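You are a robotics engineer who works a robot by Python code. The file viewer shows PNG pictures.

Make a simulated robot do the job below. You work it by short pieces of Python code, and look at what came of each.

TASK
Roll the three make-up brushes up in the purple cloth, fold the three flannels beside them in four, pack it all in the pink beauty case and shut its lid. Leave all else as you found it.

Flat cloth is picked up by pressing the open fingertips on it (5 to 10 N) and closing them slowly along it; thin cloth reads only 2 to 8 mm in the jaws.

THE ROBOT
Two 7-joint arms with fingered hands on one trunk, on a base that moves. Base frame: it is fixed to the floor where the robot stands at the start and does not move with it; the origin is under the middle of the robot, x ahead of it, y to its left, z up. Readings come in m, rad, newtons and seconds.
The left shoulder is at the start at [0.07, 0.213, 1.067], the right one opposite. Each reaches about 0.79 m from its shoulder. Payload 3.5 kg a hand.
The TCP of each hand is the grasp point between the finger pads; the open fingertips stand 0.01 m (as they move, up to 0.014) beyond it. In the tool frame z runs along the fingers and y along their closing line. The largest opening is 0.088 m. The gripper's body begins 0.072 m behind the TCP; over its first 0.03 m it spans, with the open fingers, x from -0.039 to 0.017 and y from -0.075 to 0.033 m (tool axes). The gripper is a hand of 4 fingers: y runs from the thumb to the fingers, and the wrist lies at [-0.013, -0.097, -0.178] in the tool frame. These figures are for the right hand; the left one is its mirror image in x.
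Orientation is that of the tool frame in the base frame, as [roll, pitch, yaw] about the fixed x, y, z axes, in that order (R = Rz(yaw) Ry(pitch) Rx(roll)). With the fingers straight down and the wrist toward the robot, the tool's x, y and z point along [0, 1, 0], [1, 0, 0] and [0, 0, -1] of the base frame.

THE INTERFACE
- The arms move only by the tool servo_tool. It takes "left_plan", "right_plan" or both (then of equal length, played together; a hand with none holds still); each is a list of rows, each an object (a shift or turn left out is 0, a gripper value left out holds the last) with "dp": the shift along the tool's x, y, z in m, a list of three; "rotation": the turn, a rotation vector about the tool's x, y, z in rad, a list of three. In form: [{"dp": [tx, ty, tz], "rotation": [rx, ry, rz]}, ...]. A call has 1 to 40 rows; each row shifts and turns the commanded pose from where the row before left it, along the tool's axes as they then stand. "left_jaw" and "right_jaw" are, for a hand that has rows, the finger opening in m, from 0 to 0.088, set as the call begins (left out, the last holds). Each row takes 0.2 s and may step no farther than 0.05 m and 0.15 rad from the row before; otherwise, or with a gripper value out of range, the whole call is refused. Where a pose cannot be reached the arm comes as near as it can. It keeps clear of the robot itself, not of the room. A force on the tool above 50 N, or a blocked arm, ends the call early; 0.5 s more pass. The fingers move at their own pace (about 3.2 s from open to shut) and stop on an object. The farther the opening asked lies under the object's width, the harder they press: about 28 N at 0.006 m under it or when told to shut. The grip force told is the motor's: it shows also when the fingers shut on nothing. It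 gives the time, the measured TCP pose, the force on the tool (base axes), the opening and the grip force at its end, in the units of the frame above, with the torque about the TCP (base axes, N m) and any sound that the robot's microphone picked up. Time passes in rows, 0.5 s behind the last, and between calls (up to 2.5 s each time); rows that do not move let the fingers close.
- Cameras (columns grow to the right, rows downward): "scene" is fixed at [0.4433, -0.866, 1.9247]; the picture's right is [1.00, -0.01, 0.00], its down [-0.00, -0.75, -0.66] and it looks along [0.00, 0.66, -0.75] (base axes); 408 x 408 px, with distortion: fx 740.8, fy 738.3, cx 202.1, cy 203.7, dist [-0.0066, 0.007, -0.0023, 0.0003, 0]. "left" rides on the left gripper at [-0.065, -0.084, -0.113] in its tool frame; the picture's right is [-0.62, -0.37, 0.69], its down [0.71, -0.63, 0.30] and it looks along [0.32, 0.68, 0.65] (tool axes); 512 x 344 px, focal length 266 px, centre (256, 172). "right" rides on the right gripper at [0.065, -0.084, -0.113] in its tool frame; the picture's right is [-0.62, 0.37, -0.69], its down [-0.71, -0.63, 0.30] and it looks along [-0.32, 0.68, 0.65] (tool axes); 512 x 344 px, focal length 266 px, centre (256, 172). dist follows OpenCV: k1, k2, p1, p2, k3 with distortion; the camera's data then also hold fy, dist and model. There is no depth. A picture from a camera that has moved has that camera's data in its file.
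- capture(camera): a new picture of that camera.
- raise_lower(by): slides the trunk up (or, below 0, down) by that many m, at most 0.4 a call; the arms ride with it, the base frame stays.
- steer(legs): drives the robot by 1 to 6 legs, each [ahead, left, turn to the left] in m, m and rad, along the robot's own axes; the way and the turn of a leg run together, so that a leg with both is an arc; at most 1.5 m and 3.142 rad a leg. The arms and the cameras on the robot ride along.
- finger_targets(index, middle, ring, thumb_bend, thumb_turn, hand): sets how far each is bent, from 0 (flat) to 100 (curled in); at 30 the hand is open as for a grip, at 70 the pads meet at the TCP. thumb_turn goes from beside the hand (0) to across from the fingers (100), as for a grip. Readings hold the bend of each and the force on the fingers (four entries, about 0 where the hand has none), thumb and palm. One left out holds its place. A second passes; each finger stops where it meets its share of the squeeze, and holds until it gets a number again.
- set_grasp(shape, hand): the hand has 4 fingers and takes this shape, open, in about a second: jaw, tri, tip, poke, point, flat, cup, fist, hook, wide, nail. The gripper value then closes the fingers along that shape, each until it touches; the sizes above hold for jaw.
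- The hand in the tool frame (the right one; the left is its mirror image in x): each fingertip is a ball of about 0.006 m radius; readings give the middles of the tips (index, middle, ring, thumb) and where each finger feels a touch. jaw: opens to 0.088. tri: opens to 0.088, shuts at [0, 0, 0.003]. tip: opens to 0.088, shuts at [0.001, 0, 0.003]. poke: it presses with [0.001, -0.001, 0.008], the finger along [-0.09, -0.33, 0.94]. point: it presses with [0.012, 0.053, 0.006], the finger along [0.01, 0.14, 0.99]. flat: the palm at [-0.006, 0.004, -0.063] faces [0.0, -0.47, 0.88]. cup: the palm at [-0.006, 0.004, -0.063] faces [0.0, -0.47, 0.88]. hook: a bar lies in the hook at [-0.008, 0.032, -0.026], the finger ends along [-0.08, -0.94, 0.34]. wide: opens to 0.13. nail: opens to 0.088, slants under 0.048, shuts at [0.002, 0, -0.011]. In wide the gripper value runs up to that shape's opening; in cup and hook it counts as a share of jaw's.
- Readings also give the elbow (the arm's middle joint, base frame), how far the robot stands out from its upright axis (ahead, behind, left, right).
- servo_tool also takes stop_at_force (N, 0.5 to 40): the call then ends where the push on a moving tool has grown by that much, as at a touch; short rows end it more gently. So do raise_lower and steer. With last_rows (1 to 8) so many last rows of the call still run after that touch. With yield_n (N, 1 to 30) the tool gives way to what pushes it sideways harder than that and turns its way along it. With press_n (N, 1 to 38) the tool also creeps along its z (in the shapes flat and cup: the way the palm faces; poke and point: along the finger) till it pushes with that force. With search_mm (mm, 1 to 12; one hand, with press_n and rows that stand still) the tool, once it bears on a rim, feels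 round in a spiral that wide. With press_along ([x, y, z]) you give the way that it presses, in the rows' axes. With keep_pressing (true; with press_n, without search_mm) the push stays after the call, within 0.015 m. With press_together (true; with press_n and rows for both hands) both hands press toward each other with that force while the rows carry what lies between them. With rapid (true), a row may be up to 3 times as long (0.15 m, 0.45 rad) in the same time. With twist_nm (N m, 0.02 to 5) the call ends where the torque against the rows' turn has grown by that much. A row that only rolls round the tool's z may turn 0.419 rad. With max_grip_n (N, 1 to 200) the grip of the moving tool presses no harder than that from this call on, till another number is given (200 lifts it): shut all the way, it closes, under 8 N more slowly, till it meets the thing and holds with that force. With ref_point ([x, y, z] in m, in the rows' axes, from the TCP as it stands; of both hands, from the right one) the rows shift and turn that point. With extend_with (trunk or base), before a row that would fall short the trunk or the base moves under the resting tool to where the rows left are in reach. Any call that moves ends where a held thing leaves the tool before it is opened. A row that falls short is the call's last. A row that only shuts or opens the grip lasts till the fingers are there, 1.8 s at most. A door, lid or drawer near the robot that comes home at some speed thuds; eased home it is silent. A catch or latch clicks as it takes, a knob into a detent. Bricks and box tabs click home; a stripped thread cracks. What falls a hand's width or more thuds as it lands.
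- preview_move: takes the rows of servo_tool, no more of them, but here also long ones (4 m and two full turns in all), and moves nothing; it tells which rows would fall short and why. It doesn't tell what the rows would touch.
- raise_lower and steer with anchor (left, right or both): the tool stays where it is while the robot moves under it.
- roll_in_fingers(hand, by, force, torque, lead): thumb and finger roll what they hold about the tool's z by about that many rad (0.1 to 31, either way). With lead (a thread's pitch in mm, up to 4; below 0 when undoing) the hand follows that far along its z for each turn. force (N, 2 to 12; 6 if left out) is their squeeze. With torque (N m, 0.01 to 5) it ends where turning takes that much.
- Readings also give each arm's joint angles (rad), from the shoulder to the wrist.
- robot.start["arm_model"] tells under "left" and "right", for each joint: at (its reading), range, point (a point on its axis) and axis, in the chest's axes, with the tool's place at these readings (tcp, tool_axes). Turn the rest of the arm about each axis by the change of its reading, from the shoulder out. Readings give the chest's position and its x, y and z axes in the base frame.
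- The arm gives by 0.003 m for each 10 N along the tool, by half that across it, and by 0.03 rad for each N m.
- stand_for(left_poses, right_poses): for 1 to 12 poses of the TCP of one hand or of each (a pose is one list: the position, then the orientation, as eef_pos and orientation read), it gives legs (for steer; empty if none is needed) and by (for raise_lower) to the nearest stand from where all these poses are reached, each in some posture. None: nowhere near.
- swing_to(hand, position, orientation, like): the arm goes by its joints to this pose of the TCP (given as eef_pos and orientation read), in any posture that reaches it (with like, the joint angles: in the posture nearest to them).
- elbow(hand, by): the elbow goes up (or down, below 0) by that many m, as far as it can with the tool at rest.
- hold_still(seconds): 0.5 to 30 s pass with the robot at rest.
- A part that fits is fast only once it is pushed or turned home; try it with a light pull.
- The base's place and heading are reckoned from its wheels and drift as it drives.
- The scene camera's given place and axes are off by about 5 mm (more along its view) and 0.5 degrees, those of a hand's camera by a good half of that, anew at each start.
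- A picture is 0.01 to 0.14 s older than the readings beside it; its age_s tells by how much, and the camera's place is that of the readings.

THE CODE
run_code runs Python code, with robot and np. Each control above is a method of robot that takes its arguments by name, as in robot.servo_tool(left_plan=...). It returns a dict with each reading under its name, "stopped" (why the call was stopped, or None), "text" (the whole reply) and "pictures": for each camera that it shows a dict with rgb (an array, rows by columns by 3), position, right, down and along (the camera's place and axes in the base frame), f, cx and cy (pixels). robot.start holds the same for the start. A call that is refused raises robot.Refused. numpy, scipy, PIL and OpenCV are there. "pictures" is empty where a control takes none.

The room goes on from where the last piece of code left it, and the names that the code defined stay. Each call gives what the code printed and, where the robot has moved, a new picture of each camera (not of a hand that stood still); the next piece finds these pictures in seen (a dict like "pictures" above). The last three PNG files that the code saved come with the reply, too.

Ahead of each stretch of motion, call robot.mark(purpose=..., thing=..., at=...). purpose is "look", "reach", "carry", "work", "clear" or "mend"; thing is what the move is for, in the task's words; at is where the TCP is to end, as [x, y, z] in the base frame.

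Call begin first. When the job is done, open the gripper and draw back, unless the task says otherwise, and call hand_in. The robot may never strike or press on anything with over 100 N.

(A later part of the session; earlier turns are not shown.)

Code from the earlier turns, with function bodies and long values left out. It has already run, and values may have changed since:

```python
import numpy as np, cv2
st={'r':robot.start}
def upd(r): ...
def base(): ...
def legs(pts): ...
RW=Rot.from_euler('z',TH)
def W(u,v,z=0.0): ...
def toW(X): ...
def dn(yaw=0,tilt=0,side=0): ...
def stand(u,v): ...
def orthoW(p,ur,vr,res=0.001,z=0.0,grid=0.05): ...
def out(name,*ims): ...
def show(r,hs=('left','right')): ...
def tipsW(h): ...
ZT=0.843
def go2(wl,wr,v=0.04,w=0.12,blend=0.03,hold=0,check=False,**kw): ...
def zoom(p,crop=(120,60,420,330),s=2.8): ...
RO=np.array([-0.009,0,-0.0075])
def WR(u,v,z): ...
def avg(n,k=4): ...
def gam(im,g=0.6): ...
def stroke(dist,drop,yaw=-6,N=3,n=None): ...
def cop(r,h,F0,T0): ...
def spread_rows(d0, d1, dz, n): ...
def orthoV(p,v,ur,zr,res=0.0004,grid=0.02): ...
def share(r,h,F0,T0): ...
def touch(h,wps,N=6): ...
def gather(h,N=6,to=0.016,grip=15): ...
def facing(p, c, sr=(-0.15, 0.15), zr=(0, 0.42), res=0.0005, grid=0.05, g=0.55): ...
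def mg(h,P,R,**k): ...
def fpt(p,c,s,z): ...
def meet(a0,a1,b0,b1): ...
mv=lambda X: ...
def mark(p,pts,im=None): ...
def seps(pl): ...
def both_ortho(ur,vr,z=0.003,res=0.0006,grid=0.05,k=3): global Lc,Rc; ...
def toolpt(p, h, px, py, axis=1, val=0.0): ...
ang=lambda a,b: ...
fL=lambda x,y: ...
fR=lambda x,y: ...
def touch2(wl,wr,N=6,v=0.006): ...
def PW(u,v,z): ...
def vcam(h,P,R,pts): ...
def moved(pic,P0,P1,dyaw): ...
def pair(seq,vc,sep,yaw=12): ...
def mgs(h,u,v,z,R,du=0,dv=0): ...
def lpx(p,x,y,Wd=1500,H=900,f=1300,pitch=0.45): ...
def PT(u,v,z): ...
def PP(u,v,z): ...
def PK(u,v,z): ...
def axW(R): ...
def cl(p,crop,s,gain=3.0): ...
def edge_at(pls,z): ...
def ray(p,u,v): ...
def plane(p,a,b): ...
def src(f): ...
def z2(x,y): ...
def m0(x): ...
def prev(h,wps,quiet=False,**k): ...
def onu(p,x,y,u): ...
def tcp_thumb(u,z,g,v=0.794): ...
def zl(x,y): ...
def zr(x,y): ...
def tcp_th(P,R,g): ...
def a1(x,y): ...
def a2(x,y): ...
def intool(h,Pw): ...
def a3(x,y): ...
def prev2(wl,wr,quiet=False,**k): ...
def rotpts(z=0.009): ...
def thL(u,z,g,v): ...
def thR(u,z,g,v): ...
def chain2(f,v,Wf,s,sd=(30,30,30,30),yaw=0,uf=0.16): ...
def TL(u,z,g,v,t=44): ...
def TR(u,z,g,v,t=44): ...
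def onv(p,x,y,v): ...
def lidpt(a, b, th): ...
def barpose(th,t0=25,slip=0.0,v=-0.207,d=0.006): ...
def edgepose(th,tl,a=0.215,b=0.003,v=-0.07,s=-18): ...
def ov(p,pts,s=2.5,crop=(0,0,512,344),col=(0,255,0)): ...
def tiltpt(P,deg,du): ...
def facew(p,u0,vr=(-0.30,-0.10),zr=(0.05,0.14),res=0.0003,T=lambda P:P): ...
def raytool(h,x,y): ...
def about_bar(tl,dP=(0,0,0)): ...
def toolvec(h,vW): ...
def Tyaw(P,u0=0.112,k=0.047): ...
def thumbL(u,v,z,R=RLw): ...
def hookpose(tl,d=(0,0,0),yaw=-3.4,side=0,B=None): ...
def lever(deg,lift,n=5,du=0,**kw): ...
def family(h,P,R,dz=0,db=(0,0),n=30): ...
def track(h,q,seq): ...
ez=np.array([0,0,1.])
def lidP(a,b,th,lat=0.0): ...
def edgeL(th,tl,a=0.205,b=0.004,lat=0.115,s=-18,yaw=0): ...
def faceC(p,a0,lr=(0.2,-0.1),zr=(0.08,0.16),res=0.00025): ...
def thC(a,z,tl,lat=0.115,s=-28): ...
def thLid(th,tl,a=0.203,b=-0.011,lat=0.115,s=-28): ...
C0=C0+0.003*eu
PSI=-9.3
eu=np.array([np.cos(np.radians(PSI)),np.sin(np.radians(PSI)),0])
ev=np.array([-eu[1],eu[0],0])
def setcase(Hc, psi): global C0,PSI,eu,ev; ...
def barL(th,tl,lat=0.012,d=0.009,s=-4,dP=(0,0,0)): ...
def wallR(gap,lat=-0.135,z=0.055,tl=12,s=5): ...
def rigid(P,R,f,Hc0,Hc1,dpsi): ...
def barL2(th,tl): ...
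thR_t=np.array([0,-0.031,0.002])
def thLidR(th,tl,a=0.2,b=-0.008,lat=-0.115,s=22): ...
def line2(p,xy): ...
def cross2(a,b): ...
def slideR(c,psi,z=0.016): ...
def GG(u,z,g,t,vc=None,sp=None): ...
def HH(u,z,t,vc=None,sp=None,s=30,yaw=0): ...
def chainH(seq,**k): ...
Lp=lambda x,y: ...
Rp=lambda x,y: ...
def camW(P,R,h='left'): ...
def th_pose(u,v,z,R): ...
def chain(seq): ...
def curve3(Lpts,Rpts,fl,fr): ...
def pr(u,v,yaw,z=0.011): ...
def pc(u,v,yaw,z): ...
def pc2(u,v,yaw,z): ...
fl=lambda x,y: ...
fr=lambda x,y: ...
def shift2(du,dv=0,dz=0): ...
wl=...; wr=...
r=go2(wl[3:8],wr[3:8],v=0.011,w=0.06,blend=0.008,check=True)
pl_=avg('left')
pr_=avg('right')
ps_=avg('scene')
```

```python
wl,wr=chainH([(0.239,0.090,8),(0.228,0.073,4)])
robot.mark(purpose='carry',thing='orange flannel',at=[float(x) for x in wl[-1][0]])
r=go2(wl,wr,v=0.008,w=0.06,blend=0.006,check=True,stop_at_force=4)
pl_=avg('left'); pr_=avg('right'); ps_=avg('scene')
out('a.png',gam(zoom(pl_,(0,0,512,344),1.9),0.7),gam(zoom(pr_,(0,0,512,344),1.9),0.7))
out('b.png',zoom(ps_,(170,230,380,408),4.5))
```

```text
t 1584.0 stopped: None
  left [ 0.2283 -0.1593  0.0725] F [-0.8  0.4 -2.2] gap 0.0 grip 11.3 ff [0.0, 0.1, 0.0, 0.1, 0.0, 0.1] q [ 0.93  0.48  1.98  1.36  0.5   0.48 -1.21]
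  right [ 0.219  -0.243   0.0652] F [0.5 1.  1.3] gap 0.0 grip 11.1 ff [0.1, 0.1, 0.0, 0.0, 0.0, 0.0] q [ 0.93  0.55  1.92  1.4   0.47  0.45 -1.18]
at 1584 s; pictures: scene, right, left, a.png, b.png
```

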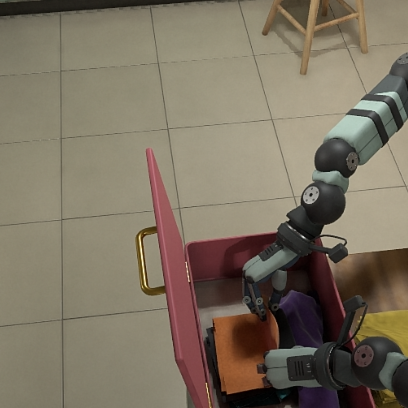

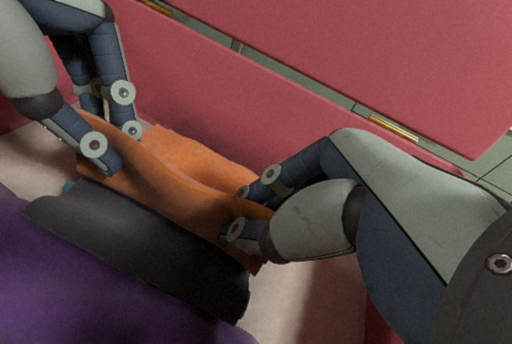

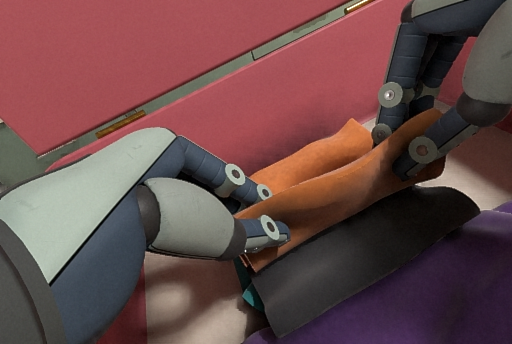

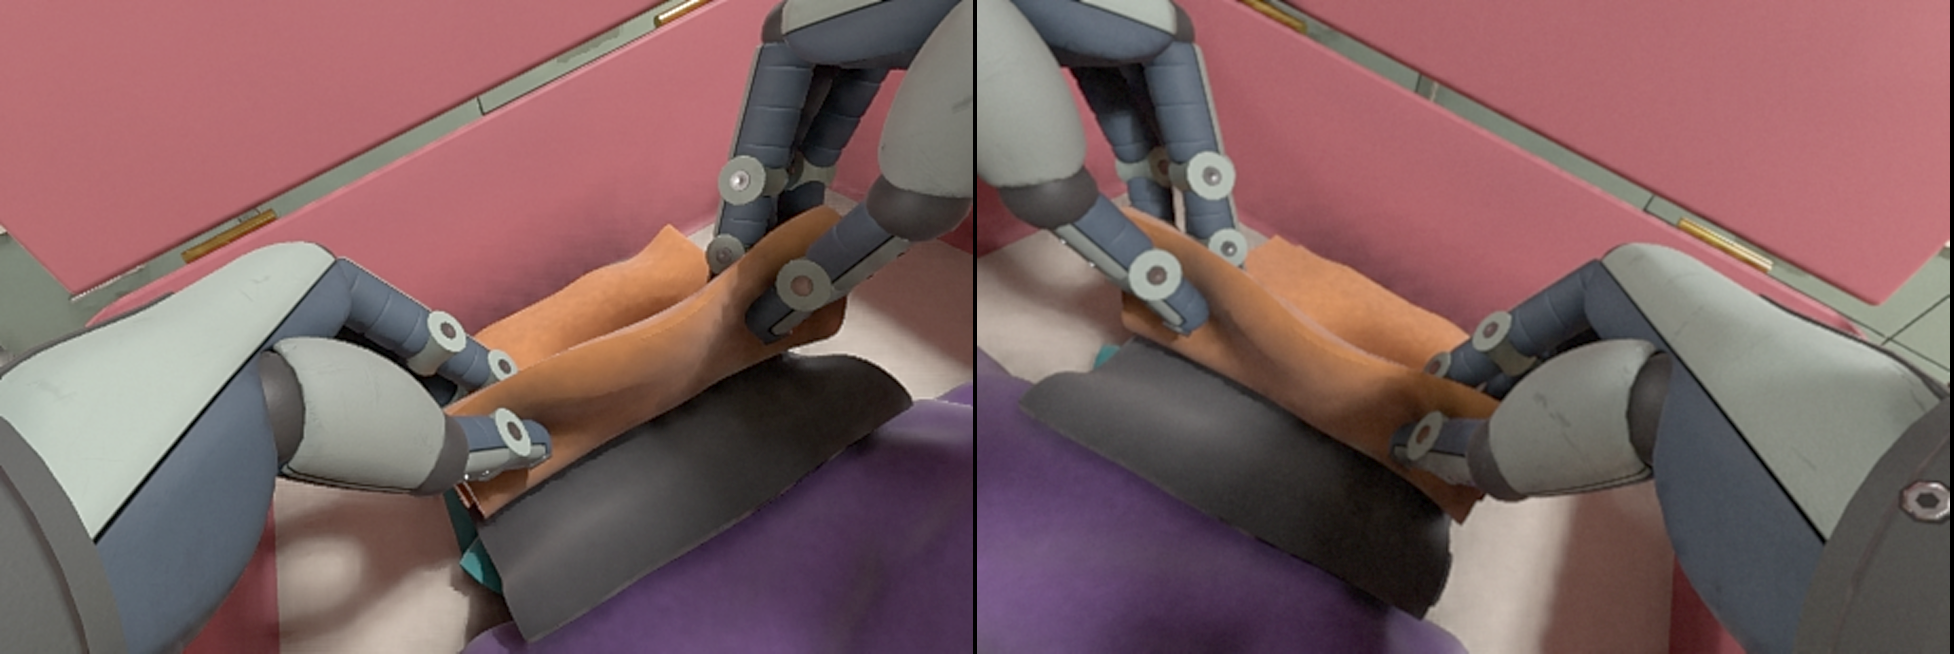

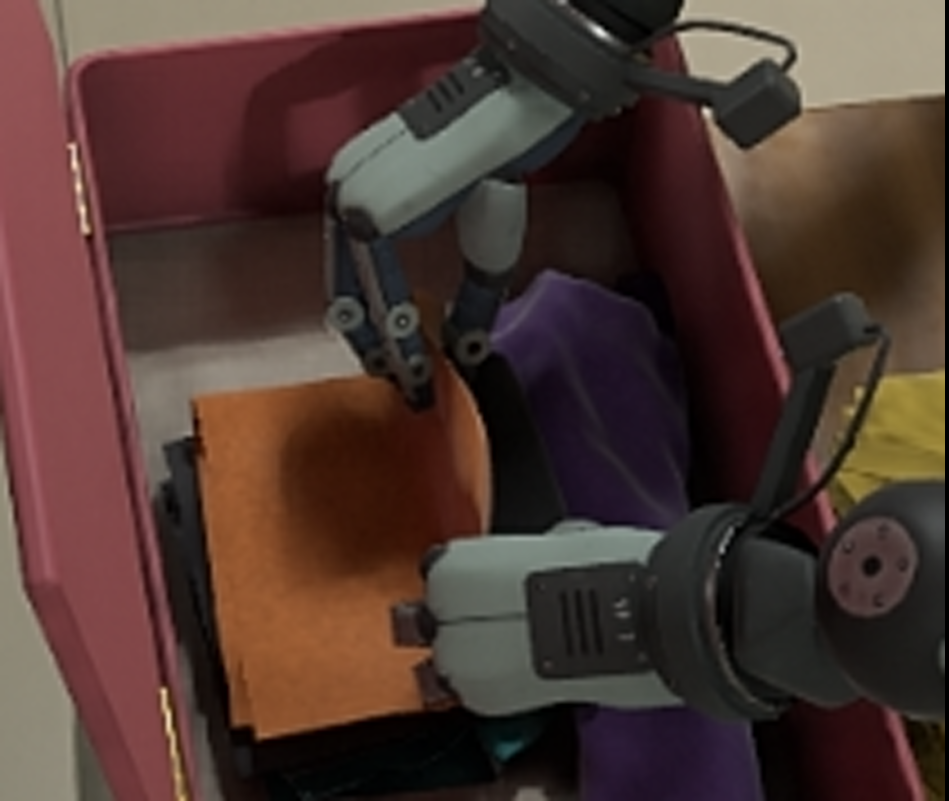

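```python
wl,wr=chainH([(0.225,0.074,3)])
wl2,wr2=chainH([(0.211,0.083,0),(0.202,0.105,-1),(0.20,0.18,0)])
robot.mark(purpose='clear',thing='orange flannel',at=[float(x) for x in wl2[-1][0]])
r=go2(wl,wr,v=0.008,w=0.06,blend=0.006,hold=5,check=True,left_jaw=0.045,right_jaw=0.045)
pl_=avg('left',2); pr_=avg('right',2)
out('a.png',gam(zoom(pl_,(0,0,512,344),1.9),0.7),gam(zoom(pr_,(0,0,512,344),1.9),0.7))
ps_=avg('scene');out('b.png',zoom(ps_,(170,230,380,408),4.5))
```

```text
t 1585.3 stopped: None
  left [ 0.225  -0.1604  0.0744] F [-0.7  0.7 -2. ] gap 0.0446 grip 0.1 ff [0.1, 0.0, 0.1, 0.0, 0.0, 0.1] q [ 0.94  0.48  1.98  1.36  0.53  0.49 -1.18]
  right [ 0.2161 -0.2447  0.0675] F [0.4 1.2 1.4] gap 0.0448 grip 0.1 ff [0.0, 0.0, 0.0, 0.0, 0.0, 0.0] q [ 0.94  0.56  1.93  1.42  0.49  0.47 -1.15]
at 1585 s; pictures: scene, right, left, a.png, b.png
```

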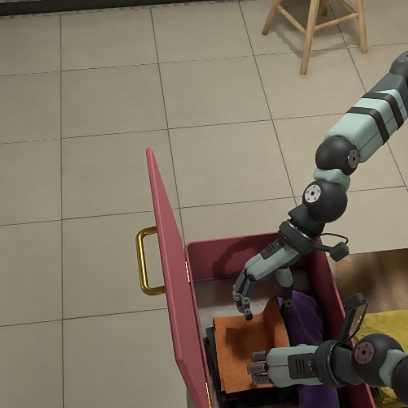

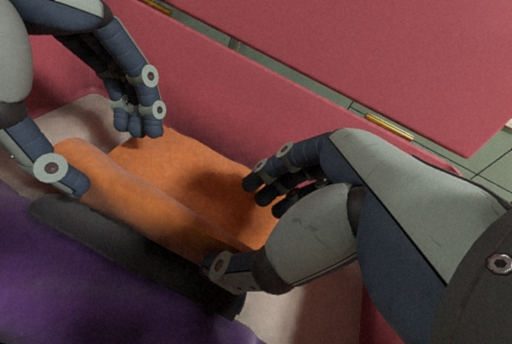

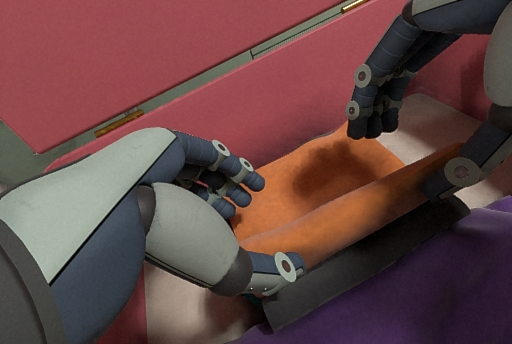

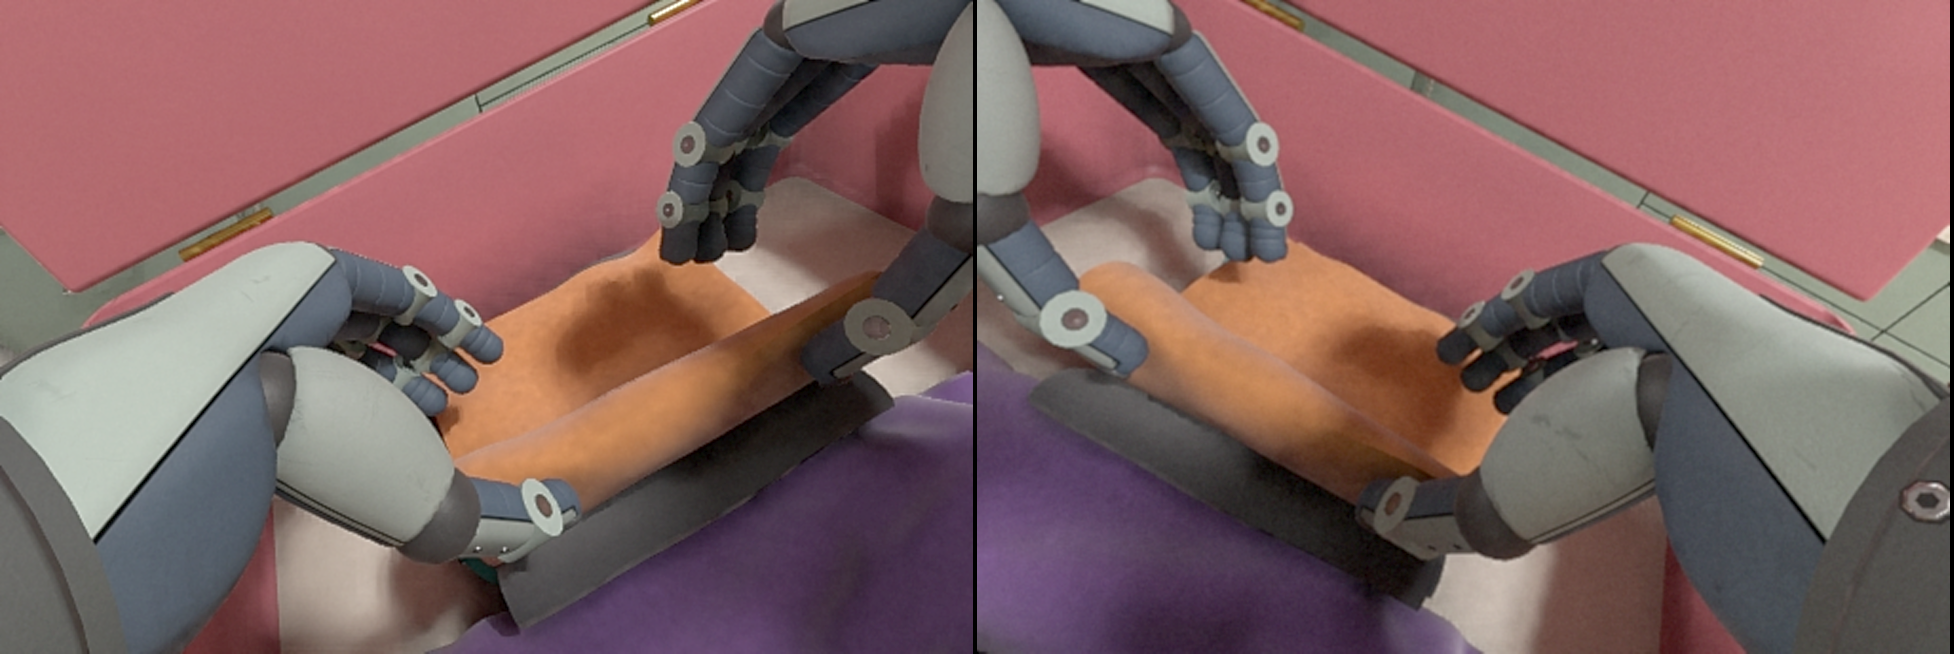

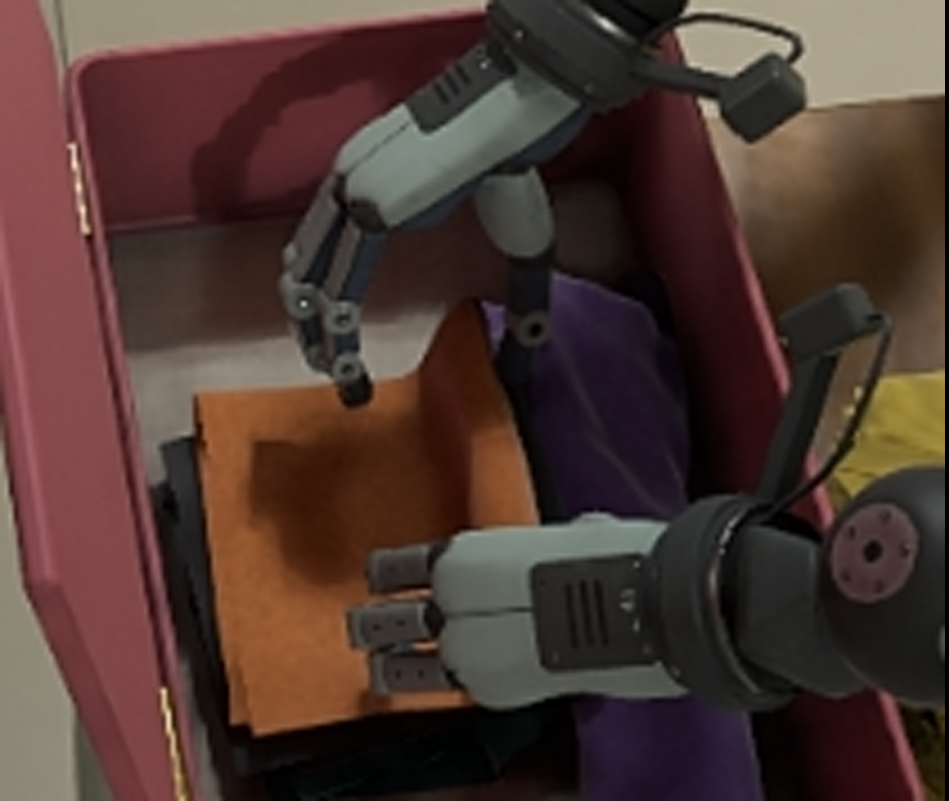

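```python
wl2,wr2=chainH([(0.209,0.080,0),(0.197,0.095,-1),(0.193,0.12,0),(0.19,0.19,2)])
r=go2(wl2,wr2,v=0.014,w=0.06,blend=0.008,check=True)
pl_=avg('left'); pr_=avg('right')
out('a.png',gam(zoom(pl_,(0,0,512,344),1.9),0.7),gam(zoom(pr_,(0,0,512,344),1.9),0.7))
ps_=avg('scene');out('b.png',zoom(ps_,(170,230,380,408),4.5))
out('c.png',gam(orthoW(pl_,(0.08,0.38),(-0.40,0.0),0.0005,0.055),0.7),gam(orthoW(pr_,(0.08,0.38),(-0.40,0.0),0.0005,0.055),0.7))
```

```text
t 1587.9 stopped: None
  left [ 0.1897 -0.1588  0.1902] F [-0.6  0.5 -2.3] gap 0.0446 grip 0.0 ff [0.0, 0.0, 0.0, 0.0, 0.1, 0.1] q [ 1.08  0.56  2.14  1.69  0.98  0.61 -0.8 ]
  right [ 0.181  -0.2443  0.1823] F [0.4 0.9 1. ] gap 0.0448 grip 0.1 ff [0.0, 0.1, 0.0, 0.1, 0.0, 0.0] q [ 1.09  0.64  2.08  1.74  0.95  0.58 -0.77]
at 1588 s; pictures: scene, right, left, a.png, b.png, c.png
```

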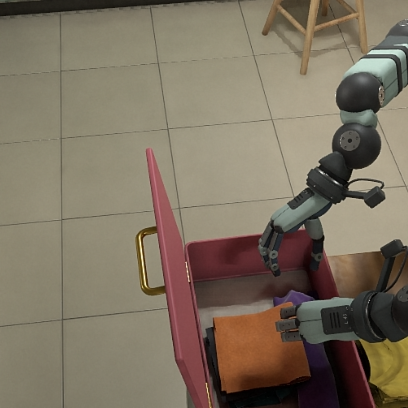

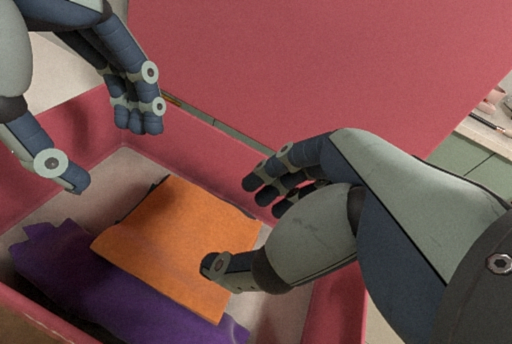

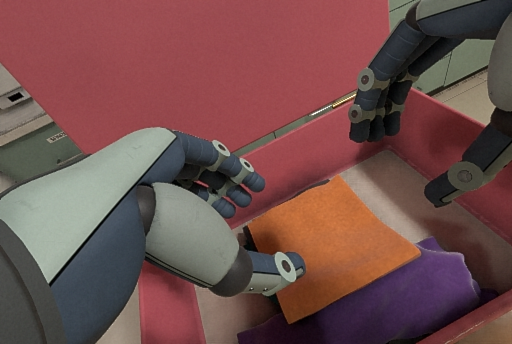

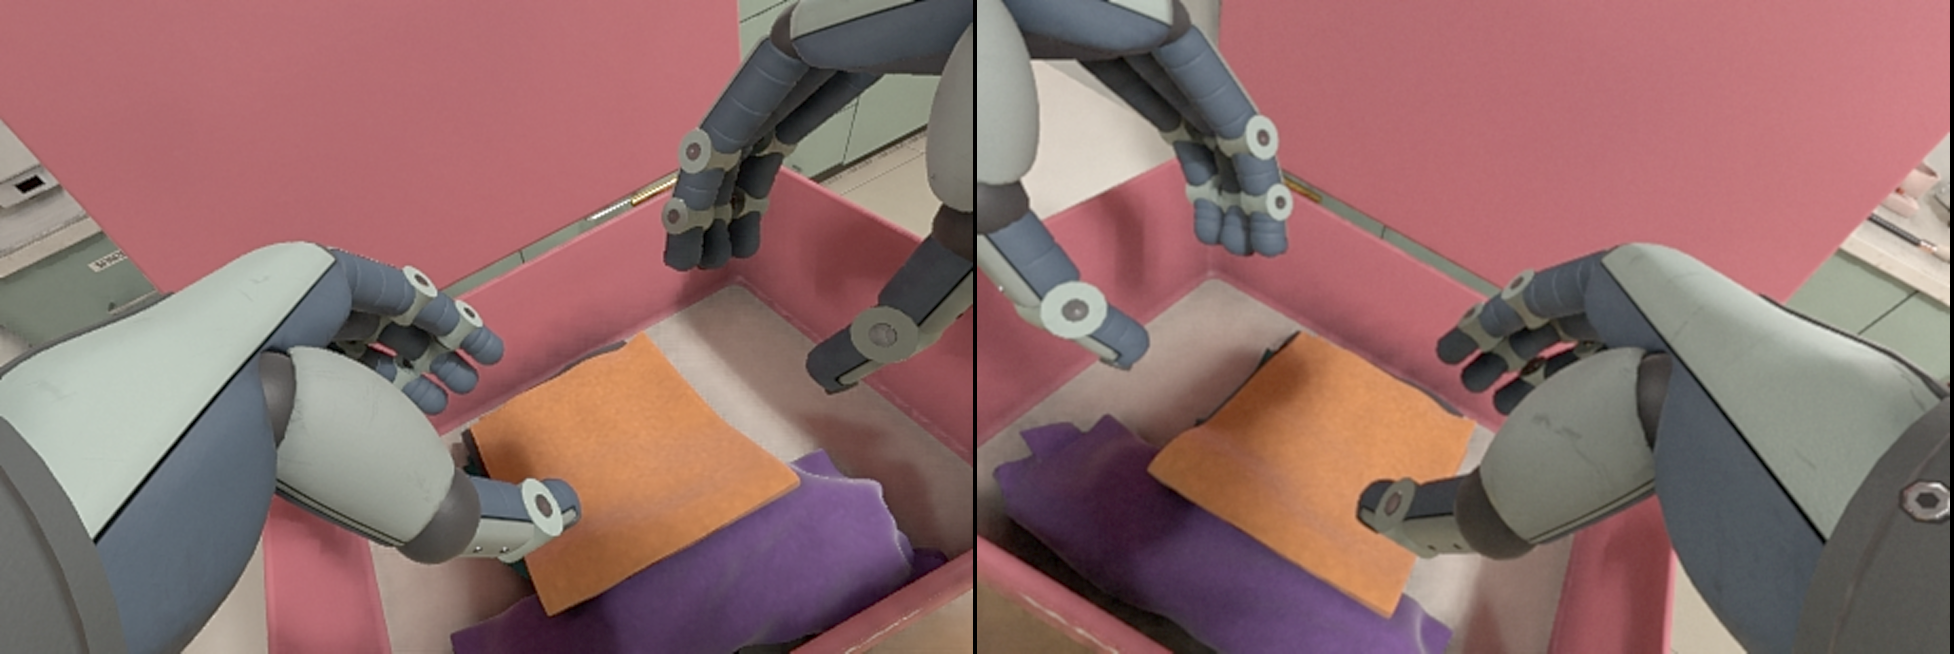

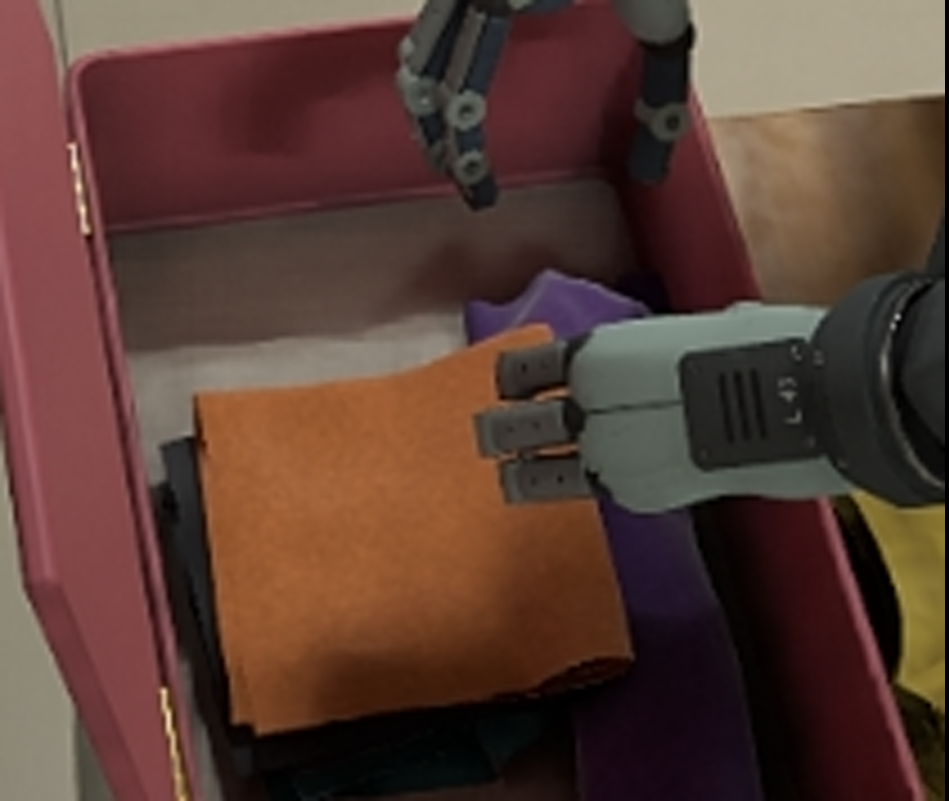

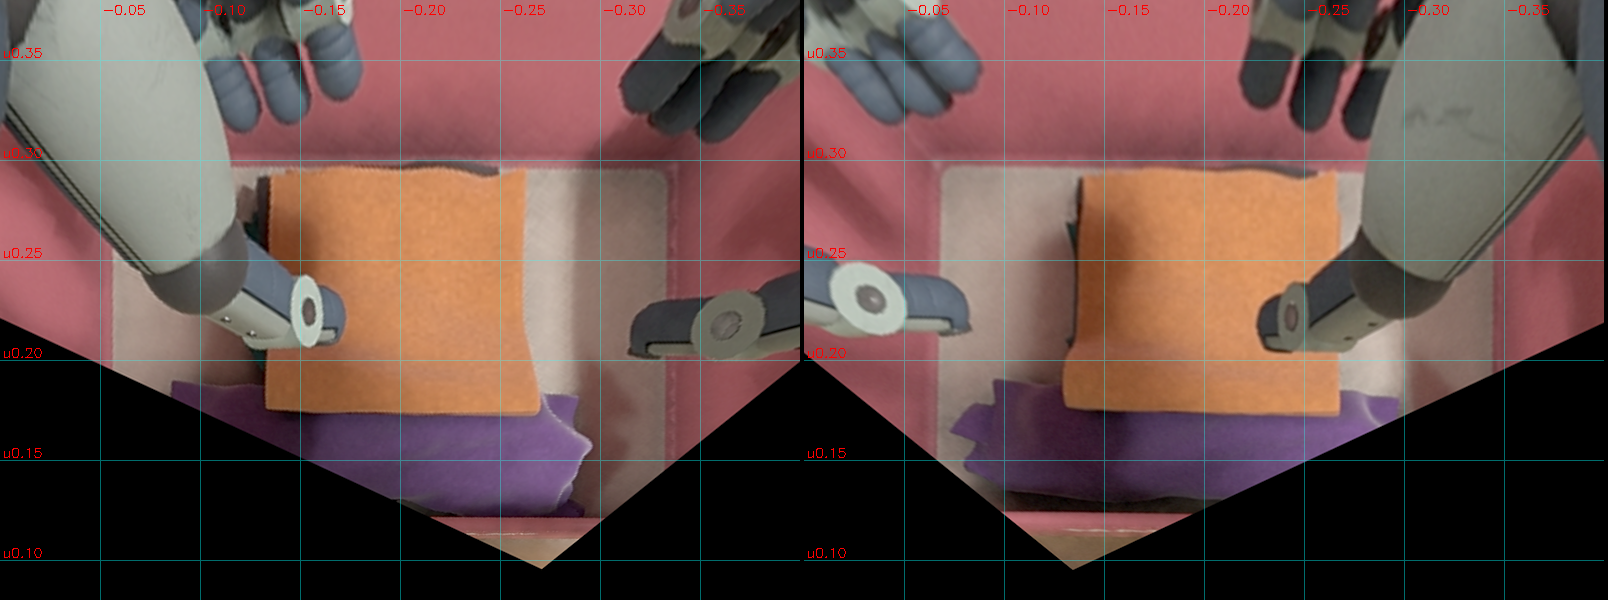

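```python
out('a.png',gam(orthoW(pl_,(0.08,0.38),(-0.42,0.02),0.0005,0.116),0.8),gam(orthoW(pr_,(0.08,0.38),(-0.42,0.02),0.0005,0.116),0.8))
print(C0,PSI,thR_t)
print([k for k in st['r'].keys()])
print(st['r']['text'])
```

```text
[ 0.349 -0.196  0.117] 0.0 [ 0.    -0.031  0.002]
['stopped', 'text', 't', 'left_eef_pos', 'left_orientation', 'left_force', 'left_ft_torque', 'left_finger_gap', 'left_gripper_force', 'left_shape', 'left_bend', 'left_finger forces', 'left_fingertips', 'left_joint angles', 'left_elbow', 'right_eef_pos', 'right_orientation', 'right_force', 'right_ft_torque', 'right_finger_gap', 'right_gripper_force', 'right_shape', 'right_bend', 'right_finger forces', 'right_fingertips', 'right_joint angles', 'right_elbow', 'trunk travel left (down, up)', 'robot x, y, heading', 'stands out', 'chest position', 'chest axes', 'pictures', 'arm_model', "right joints allow a turn about the tool's z of", 'cut short', "left joints allow a turn about the tool's z of", 'stopped in row 8 (left hand)', 'left_mean force', 'left_touch', 'right_mean force', 'right_touch', 'left_still pressing with', 'stopped in row 6 (right hand)', 'stopped in row 4 (right hand)', 'stopped in row 3 (right hand)', 'right hand out of reach, approached as far as the arm can', 'stopped in row 8 (right hand)', 'stopped in row 7 (left hand)', 'stopped in row 5 (left hand)', 'stopped in row 9 (right hand)', 'stopped in row 3 (left hand)', 'stopped in row 7 (right hand)', 'stopped in row 5 (right hand)', 'stopped in row 9 (left hand)', 'stopped in row 12 (right hand)', 'stopped in row 4 (left hand)', 'stopped in row 15 (right hand)', 'stopped in row 6 (left hand)', 'stopped in row 11 (left hand)', 'stopped in row 13 (right hand)', 'stopped in row 11 (right hand)', 'stopped in row 10 (left hand)']
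t: 1587.9
left_eef_pos: [0.6089, -0.2712, 1.0332]
left_orientation: [3.105, 0.534, -1.464]
left_force: [0.7, -0.4, -2.3]
left_ft_torque: [0.17, 0.2, 0.0]
left_finger_gap: 0.0446
left_gripper_force: 0.0
left_shape: jaw
left_bend: [50.0, 50.0, 49.0, 50.0, 100.0]
left_finger forces: [0.0, 0.0, 0.0, 0.0, 0.1, 0.1]
left_fingertips: [[-0.0055, 0.0281, 0.0027], [0.0098, 0.0279, 0.0027], [0.023, 0.029, 0.0005], [-0.0002, -0.03, 0.0014]]
left_joint angles: [1.075, 0.565, 2.142, 1.691, 0.979, 0.609, -0.796]
left_elbow: [0.914, -0.5518, 1.1621]
right_eef_pos: [0.6068, -0.1853, 1.0253]
right_orientation: [3.109, -0.518, -1.429]
right_force: [-0.3, -0.9, 1.0]
right_ft_torque: [0.18, -0.04, -0.05]
right_finger_gap: 0.0448
right_gripper_force: 0.1
right_shape: jaw
right_bend: [49.0, 50.0, 49.0, 50.0, 100.0]
right_finger forces: [0.0, 0.1, 0.0, 0.1, 0.0, 0.0]
right_fingertips: [[0.0051, 0.0288, 0.0041], [-0.0093, 0.0278, 0.003], [-0.0228, 0.0288, 0.0], [-0.0005, -0.0301, 0.0031]]
right_joint angles: [1.091, 0.642, 2.08, 1.745, 0.946, 0.579, -0.771]
right_elbow: [0.832, 0.1632, 1.169]
left joints allow a turn about the tool's z of: [2.269, -1.571]
right joints allow a turn about the tool's z of: [1.745, -2.618]
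trunk travel left (down, up): [-0.835, 0.005]
robot x, y, heading: [1.1732, -0.1661, -3.021]
stands out: [0.63, 0.26, 0.43, 0.45]
chest position: [1.171, -0.1661, 1.2721]
chest axes: [[-0.992, -0.126, -0.0036], [0.126, -0.992, 0.0001], [-0.0036, -0.0003, 1.0]]
at 1588 s; pictures: a.png
```

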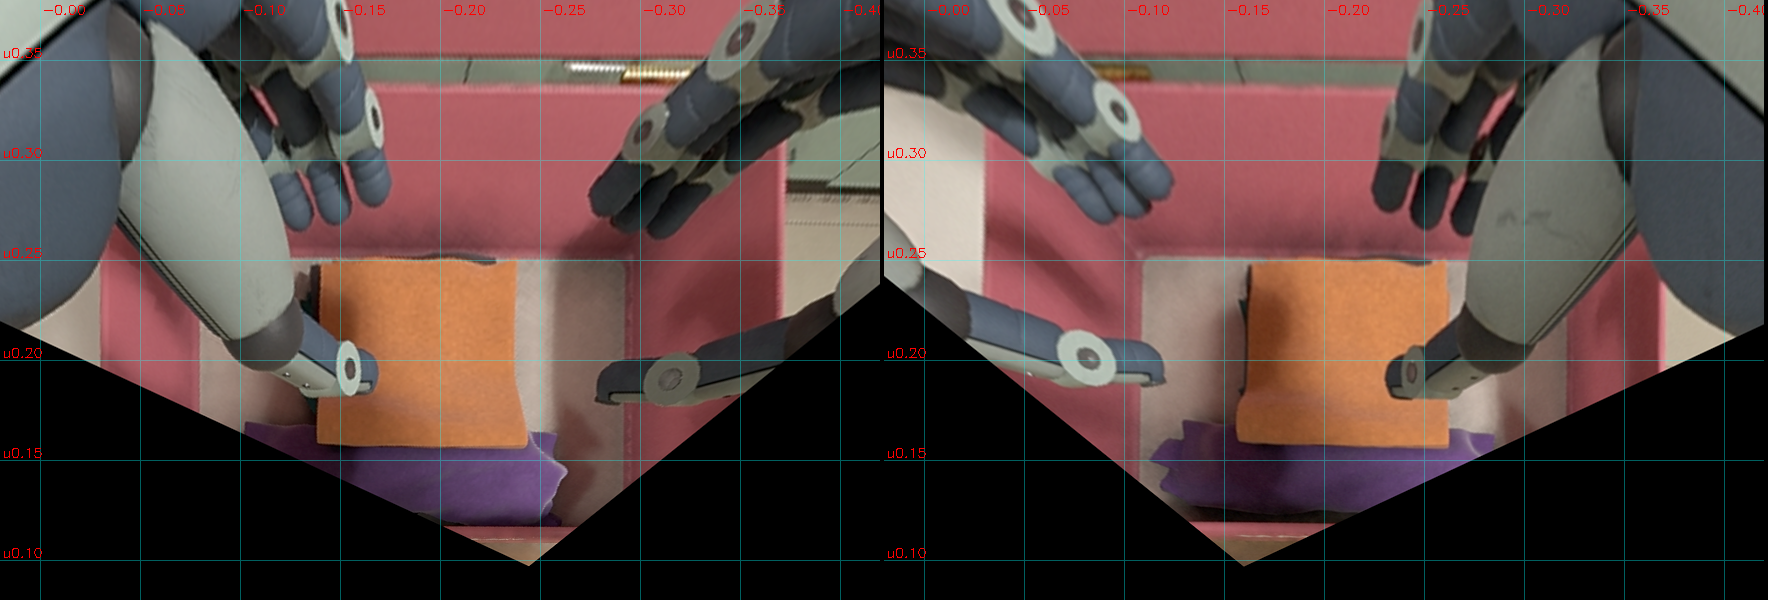

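```python
setcase((0.148,-0.2005),0)
# check the lid model against the pictures
pts=[lidP(a,0,102,l) for a in (0.01,0.06,0.12,0.18,0.228) for l in (-0.175,0.175)]+[lidP(0.228,0,102,l) for l in np.linspace(-0.17,0.17,8)]
out('a.png',ov(pl_,pts,1.9),ov(pr_,pts,1.9))
def fiLidR(th,tl,a,b,jaw,lat=-0.115,s=18):
    R=dn(PSI,tl,s);return (WR(*lidP(a,b,th,lat))-R.apply([0,jaw/2+0.006,0.003]),R)
def lidco(P,th):
    t=np.radians(th);d=np.array(P)-C0
    return np.round([d@(-np.cos(t)*eu+np.sin(t)*ez),d@(np.sin(t)*eu+np.cos(t)*ez),d@ev],3)
for tl in (30,34,38,42,46):
  for s in (10,20,30):
    g=fiLidR(102,tl,0.212,0.027,0.06,s=s);pre=fiLidR(102,tl,0.262,0.012,0.06,s=s)
    t=prev('right',[(WR(0.27,-0.29,0.31),dn(0,28,25)),pre,g],quiet=True)
    print(tl,s,toW(g[0]).round(3),t[:150])
```

```text
30 10 [ 0.372 -0.316  0.296] every row is in reach
30 20 [ 0.372 -0.317  0.296] every row is in reach
30 30 [ 0.372 -0.317  0.296] every row is in reach
34 10 [ 0.373 -0.316  0.294] every row is in reach
34 20 [ 0.373 -0.317  0.293] every row is in reach
34 30 [ 0.373 -0.317  0.293] every row is in reach
38 10 [ 0.374 -0.316  0.291] every row is in reach
38 20 [ 0.374 -0.317  0.291] every row is in reach
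38 30 [ 0.375 -0.317  0.291] every row is in reach
42 10 [ 0.376 -0.316  0.289] every row is in reach
42 20 [ 0.376 -0.317  0.289] every row is in reach
42 30 [ 0.376 -0.317  0.289] every row is in reach
46 10 [ 0.377 -0.316  0.287] every row is in reach
46 20 [ 0.377 -0.317  0.287] every row is in reach
46 30 [ 0.378 -0.317  0.287] every row is in reach
at 1588 s; pictures: scene, a.png
```

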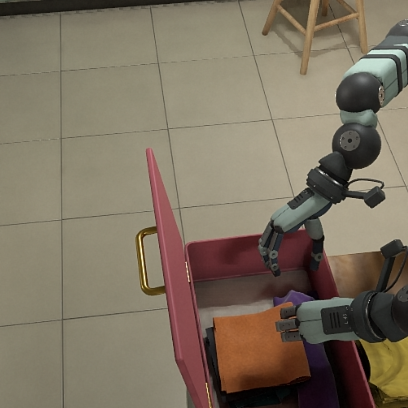

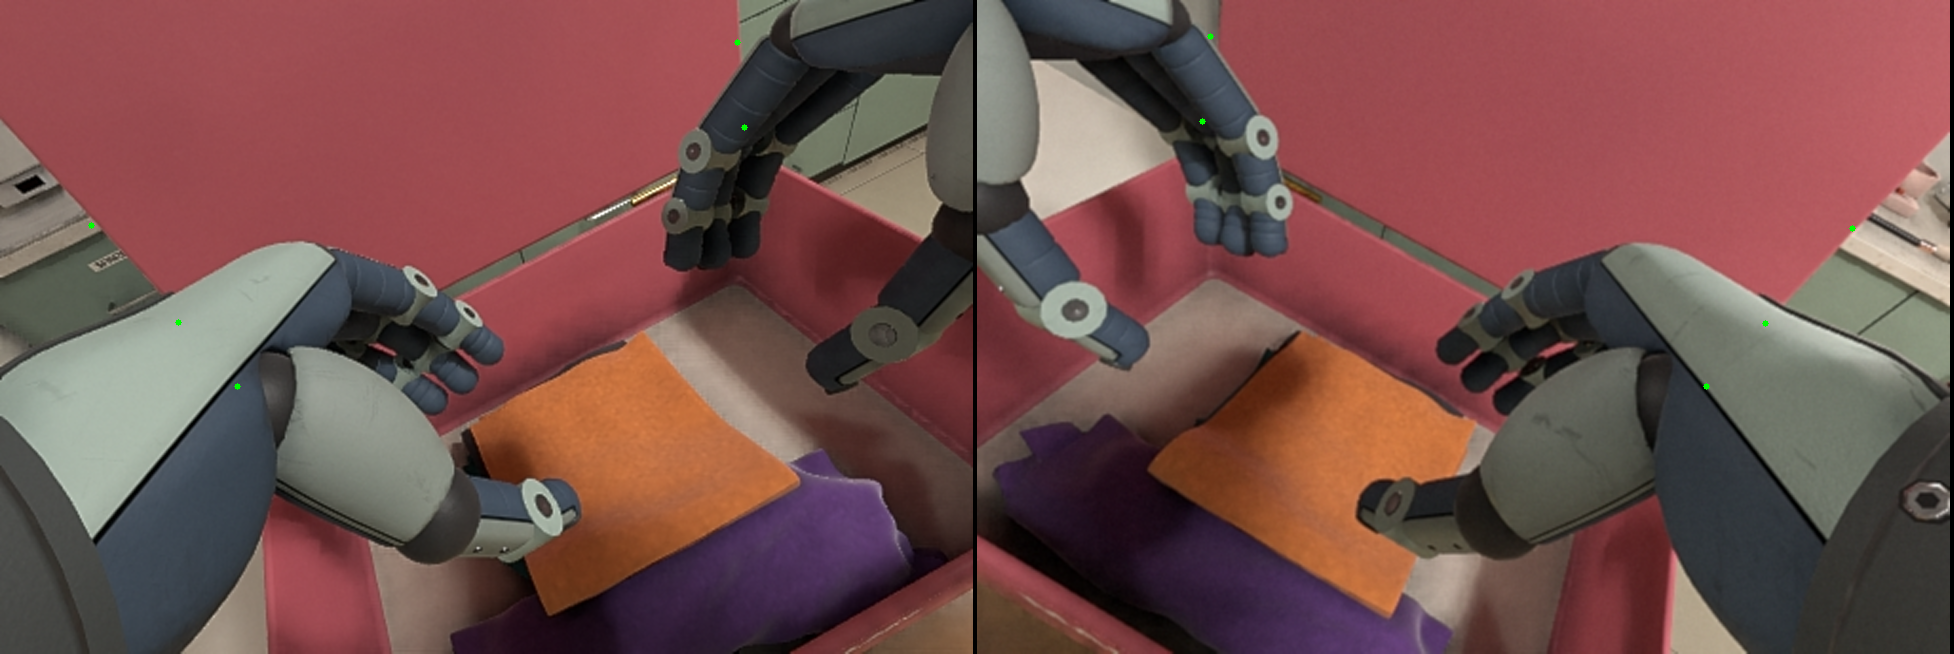

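```python
def thW(u,z,tl,lat=-0.115,s=15,jaw=0.04):
    R=dn(PSI,tl,s);return (WR(u,C0[1]+lat,z)-R.apply([0,-(jaw/2+0.0075),0.002]),R)
def thJ(th,tl,a,b,jaw=0.04,lat=-0.115,s=15):
    P=lidP(a,b,th,lat);return thW(P[0],P[2],tl,lat,s,jaw)
for tl in (14,18,22,26):
  for s in (5,12,20):
    g=fiLidR(102,tl,0.210,0.027,0.06,s=s);pre=fiLidR(102,tl,0.262,0.02,0.06,s=s)
    t=prev('right',[(WR(0.27,-0.29,0.31),dn(0,18,22)),pre,g],quiet=True)
    print(tl,s,toW(g[0]).round(3),t[:110])
tl=24;s=12
pre=fiLidR(102,tl,0.262,0.02,0.06,s=s);g=fiLidR(102,tl,0.210,0.027,0.06,s=s)
arc=[fiLidR(94,26,0.211,0.018,0.05,s=12),fiLidR(86,28,0.212,0.018,0.04,s=12),thJ(76,33,0.199,-0.007,s=12),thJ(66,40,0.201,-0.008,s=12),thJ(56,47,0.202,-0.009,s=12),thJ(46,53,0.203,-0.010,s=12),thJ(36,59,0.204,-0.011,s=12),thJ(26,63,0.206,-0.013,s=12),thJ(17,65,0.208,-0.015,s=12),thW(0.135,0.134,65,s=12),thW(0.118,0.136,65,s=12),thW(0.095,0.14,63,s=12)]
press=[(WR(0.115,-0.30,0.185),dn(0,40,8)),(WR(0.138,-0.29,0.175),dn(0,12,5)),(WR(0.138,-0.29,0.125),dn(0,12,5))]
ch=[(WR(0.27,-0.29,0.31),dn(0,18,22)),pre,g]+arc+press
prev('right',ch,v=0.05,w=0.15,blend=0.005)
for P,R in ch: print(toW(P).round(3),camW(P,R,'right'))
```

```text
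14 5 [ 0.368 -0.316  0.303] every row is in reach
14 12 [ 0.368 -0.316  0.303] every row is in reach
14 20 [ 0.368 -0.317  0.303] every row is in reach
18 5 [ 0.369 -0.316  0.301] every row is in reach
18 12 [ 0.369 -0.316  0.301] every row is in reach
18 20 [ 0.369 -0.317  0.301] every row is in reach
22 5 [ 0.37  -0.316  0.299] every row is in reach
22 12 [ 0.37  -0.316  0.299] every row is in reach
22 20 [ 0.37  -0.317  0.298] every row is in reach
26 5 [ 0.37  -0.316  0.296] every row is in reach
26 12 [ 0.37  -0.316  0.296] every row is in reach
26 20 [ 0.37  -0.317  0.296] every row is in reach
23 every row is in reach
[ 0.261 -0.29   0.302] (array([ 0.131, -0.271,  0.405]), array([ 0.119, -0.369,  0.425]))
[ 0.374 -0.316  0.35 ] (array([ 0.236, -0.274,  0.433]), array([ 0.216, -0.366,  0.467]))
[ 0.37  -0.316  0.297] (array([ 0.232, -0.274,  0.381]), array([ 0.212, -0.366,  0.414]))
[ 0.338 -0.316  0.308] (array([ 0.197, -0.274,  0.387]), array([ 0.175, -0.366,  0.419]))
[ 0.313 -0.316  0.313] (array([ 0.169, -0.274,  0.387]), array([ 0.147, -0.366,  0.418]))
[ 0.301 -0.316  0.318] (array([ 0.152, -0.274,  0.379]), array([ 0.126, -0.366,  0.408]))
[ 0.265 -0.316  0.309] (array([ 0.109, -0.274,  0.352]), array([ 0.08 , -0.366,  0.378]))
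[ 0.231 -0.316  0.293] (array([ 0.071, -0.274,  0.317]), array([ 0.039, -0.366,  0.339]))
[ 0.201 -0.316  0.272] (array([ 0.039, -0.274,  0.278]), array([ 0.006, -0.366,  0.297]))
[ 0.175 -0.316  0.245] (array([ 0.014, -0.274,  0.235]), array([-0.022, -0.366,  0.25 ]))
[ 0.154 -0.316  0.214] (array([-0.006, -0.274,  0.192]), array([-0.043, -0.366,  0.205]))
[ 0.141 -0.316  0.182] (array([-0.019, -0.274,  0.154]), array([-0.056, -0.366,  0.166]))
[ 0.136 -0.316  0.152] (array([-0.023, -0.274,  0.125]), array([-0.06 , -0.366,  0.137]))
[ 0.119 -0.316  0.154] (array([-0.04 , -0.274,  0.127]), array([-0.077, -0.366,  0.139]))
[ 0.097 -0.316  0.158] (array([-0.063, -0.274,  0.136]), array([-0.1  , -0.366,  0.149]))
[ 0.106 -0.3    0.177] (array([-0.048, -0.249,  0.218]), array([-0.08 , -0.338,  0.249]))
[ 0.129 -0.29   0.167] (array([ 0.013, -0.232,  0.272]), array([-0.003, -0.318,  0.32 ]))
[ 0.129 -0.29   0.117] (array([ 0.013, -0.232,  0.222]), array([-0.003, -0.318,  0.27 ]))
at 1588 s; pictures: scene
```

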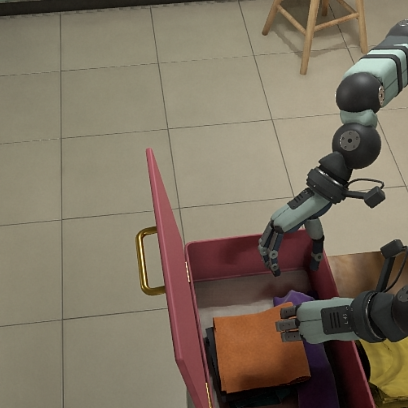

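```python
pre=fiLidR(102,18,0.258,0.026,0.06,s=8)
wr=[(WR(0.26,-0.29,0.305),dn(0,13,18)),(pre[0]+RW.apply([-0.035,0,0.016]),dn(0,17,10)),pre]
wl=[(W(0.13,-0.06,0.215),dn(-18,10,-18)),(W(0.06,0.07,0.20),dn(-42,20,-5))]
prev2(wl,wr,v=0.035)
robot.mark(purpose='reach',thing='lid of the pink beauty case',at=[float(x) for x in fiLidR(102,18,0.208,0.03,0.06,s=8)[0]])
r=go2(wl,wr,v=0.03,check=True,right_jaw=0.06)
pl_=avg('left'); pr_=avg('right'); ps_=avg('scene')
pts=[lidP(a,0,102,l) for a in (0.06,0.12,0.18,0.228) for l in (-0.175,0.175)]+[lidP(0.228,0,102,l) for l in np.linspace(-0.17,0.17,8)]
out('a.png',ov(pl_,pts,1.9),ov(pr_,pts,1.9))
out('b.png',zoom(ps_,(90,40,350,300),4))
print([lidco(t-RO,102) for t in tipsW('right')])
```

```text
every row is in reach
t 1591.7 stopped: None
  left [0.0609 0.0698 0.2008] F [-0.8  0.5 -1.7] gap 0.0446 grip 0.2 ff [0.1, 0.1, 0.1, 0.1, 0.0, 0.0] q [ 0.9   1.56  2.02  2.11  0.42 -0.16 -1.73]
  right [ 0.3766 -0.3161  0.3486] F [0.4 0.3 0.7] gap 0.0605 grip 0.0 ff [0.0, 0.0, 0.1, 0.0, 0.0, 0.1] q [ 1.63  0.28  1.98  0.77  0.88  0.48 -1.4 ]
[array([ 0.257,  0.024, -0.11 ]), array([ 0.257,  0.025, -0.124]), array([ 0.259,  0.025, -0.138]), array([ 0.222, -0.037, -0.115])]
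at 1592 s; pictures: scene, right, left, a.png, b.png
```

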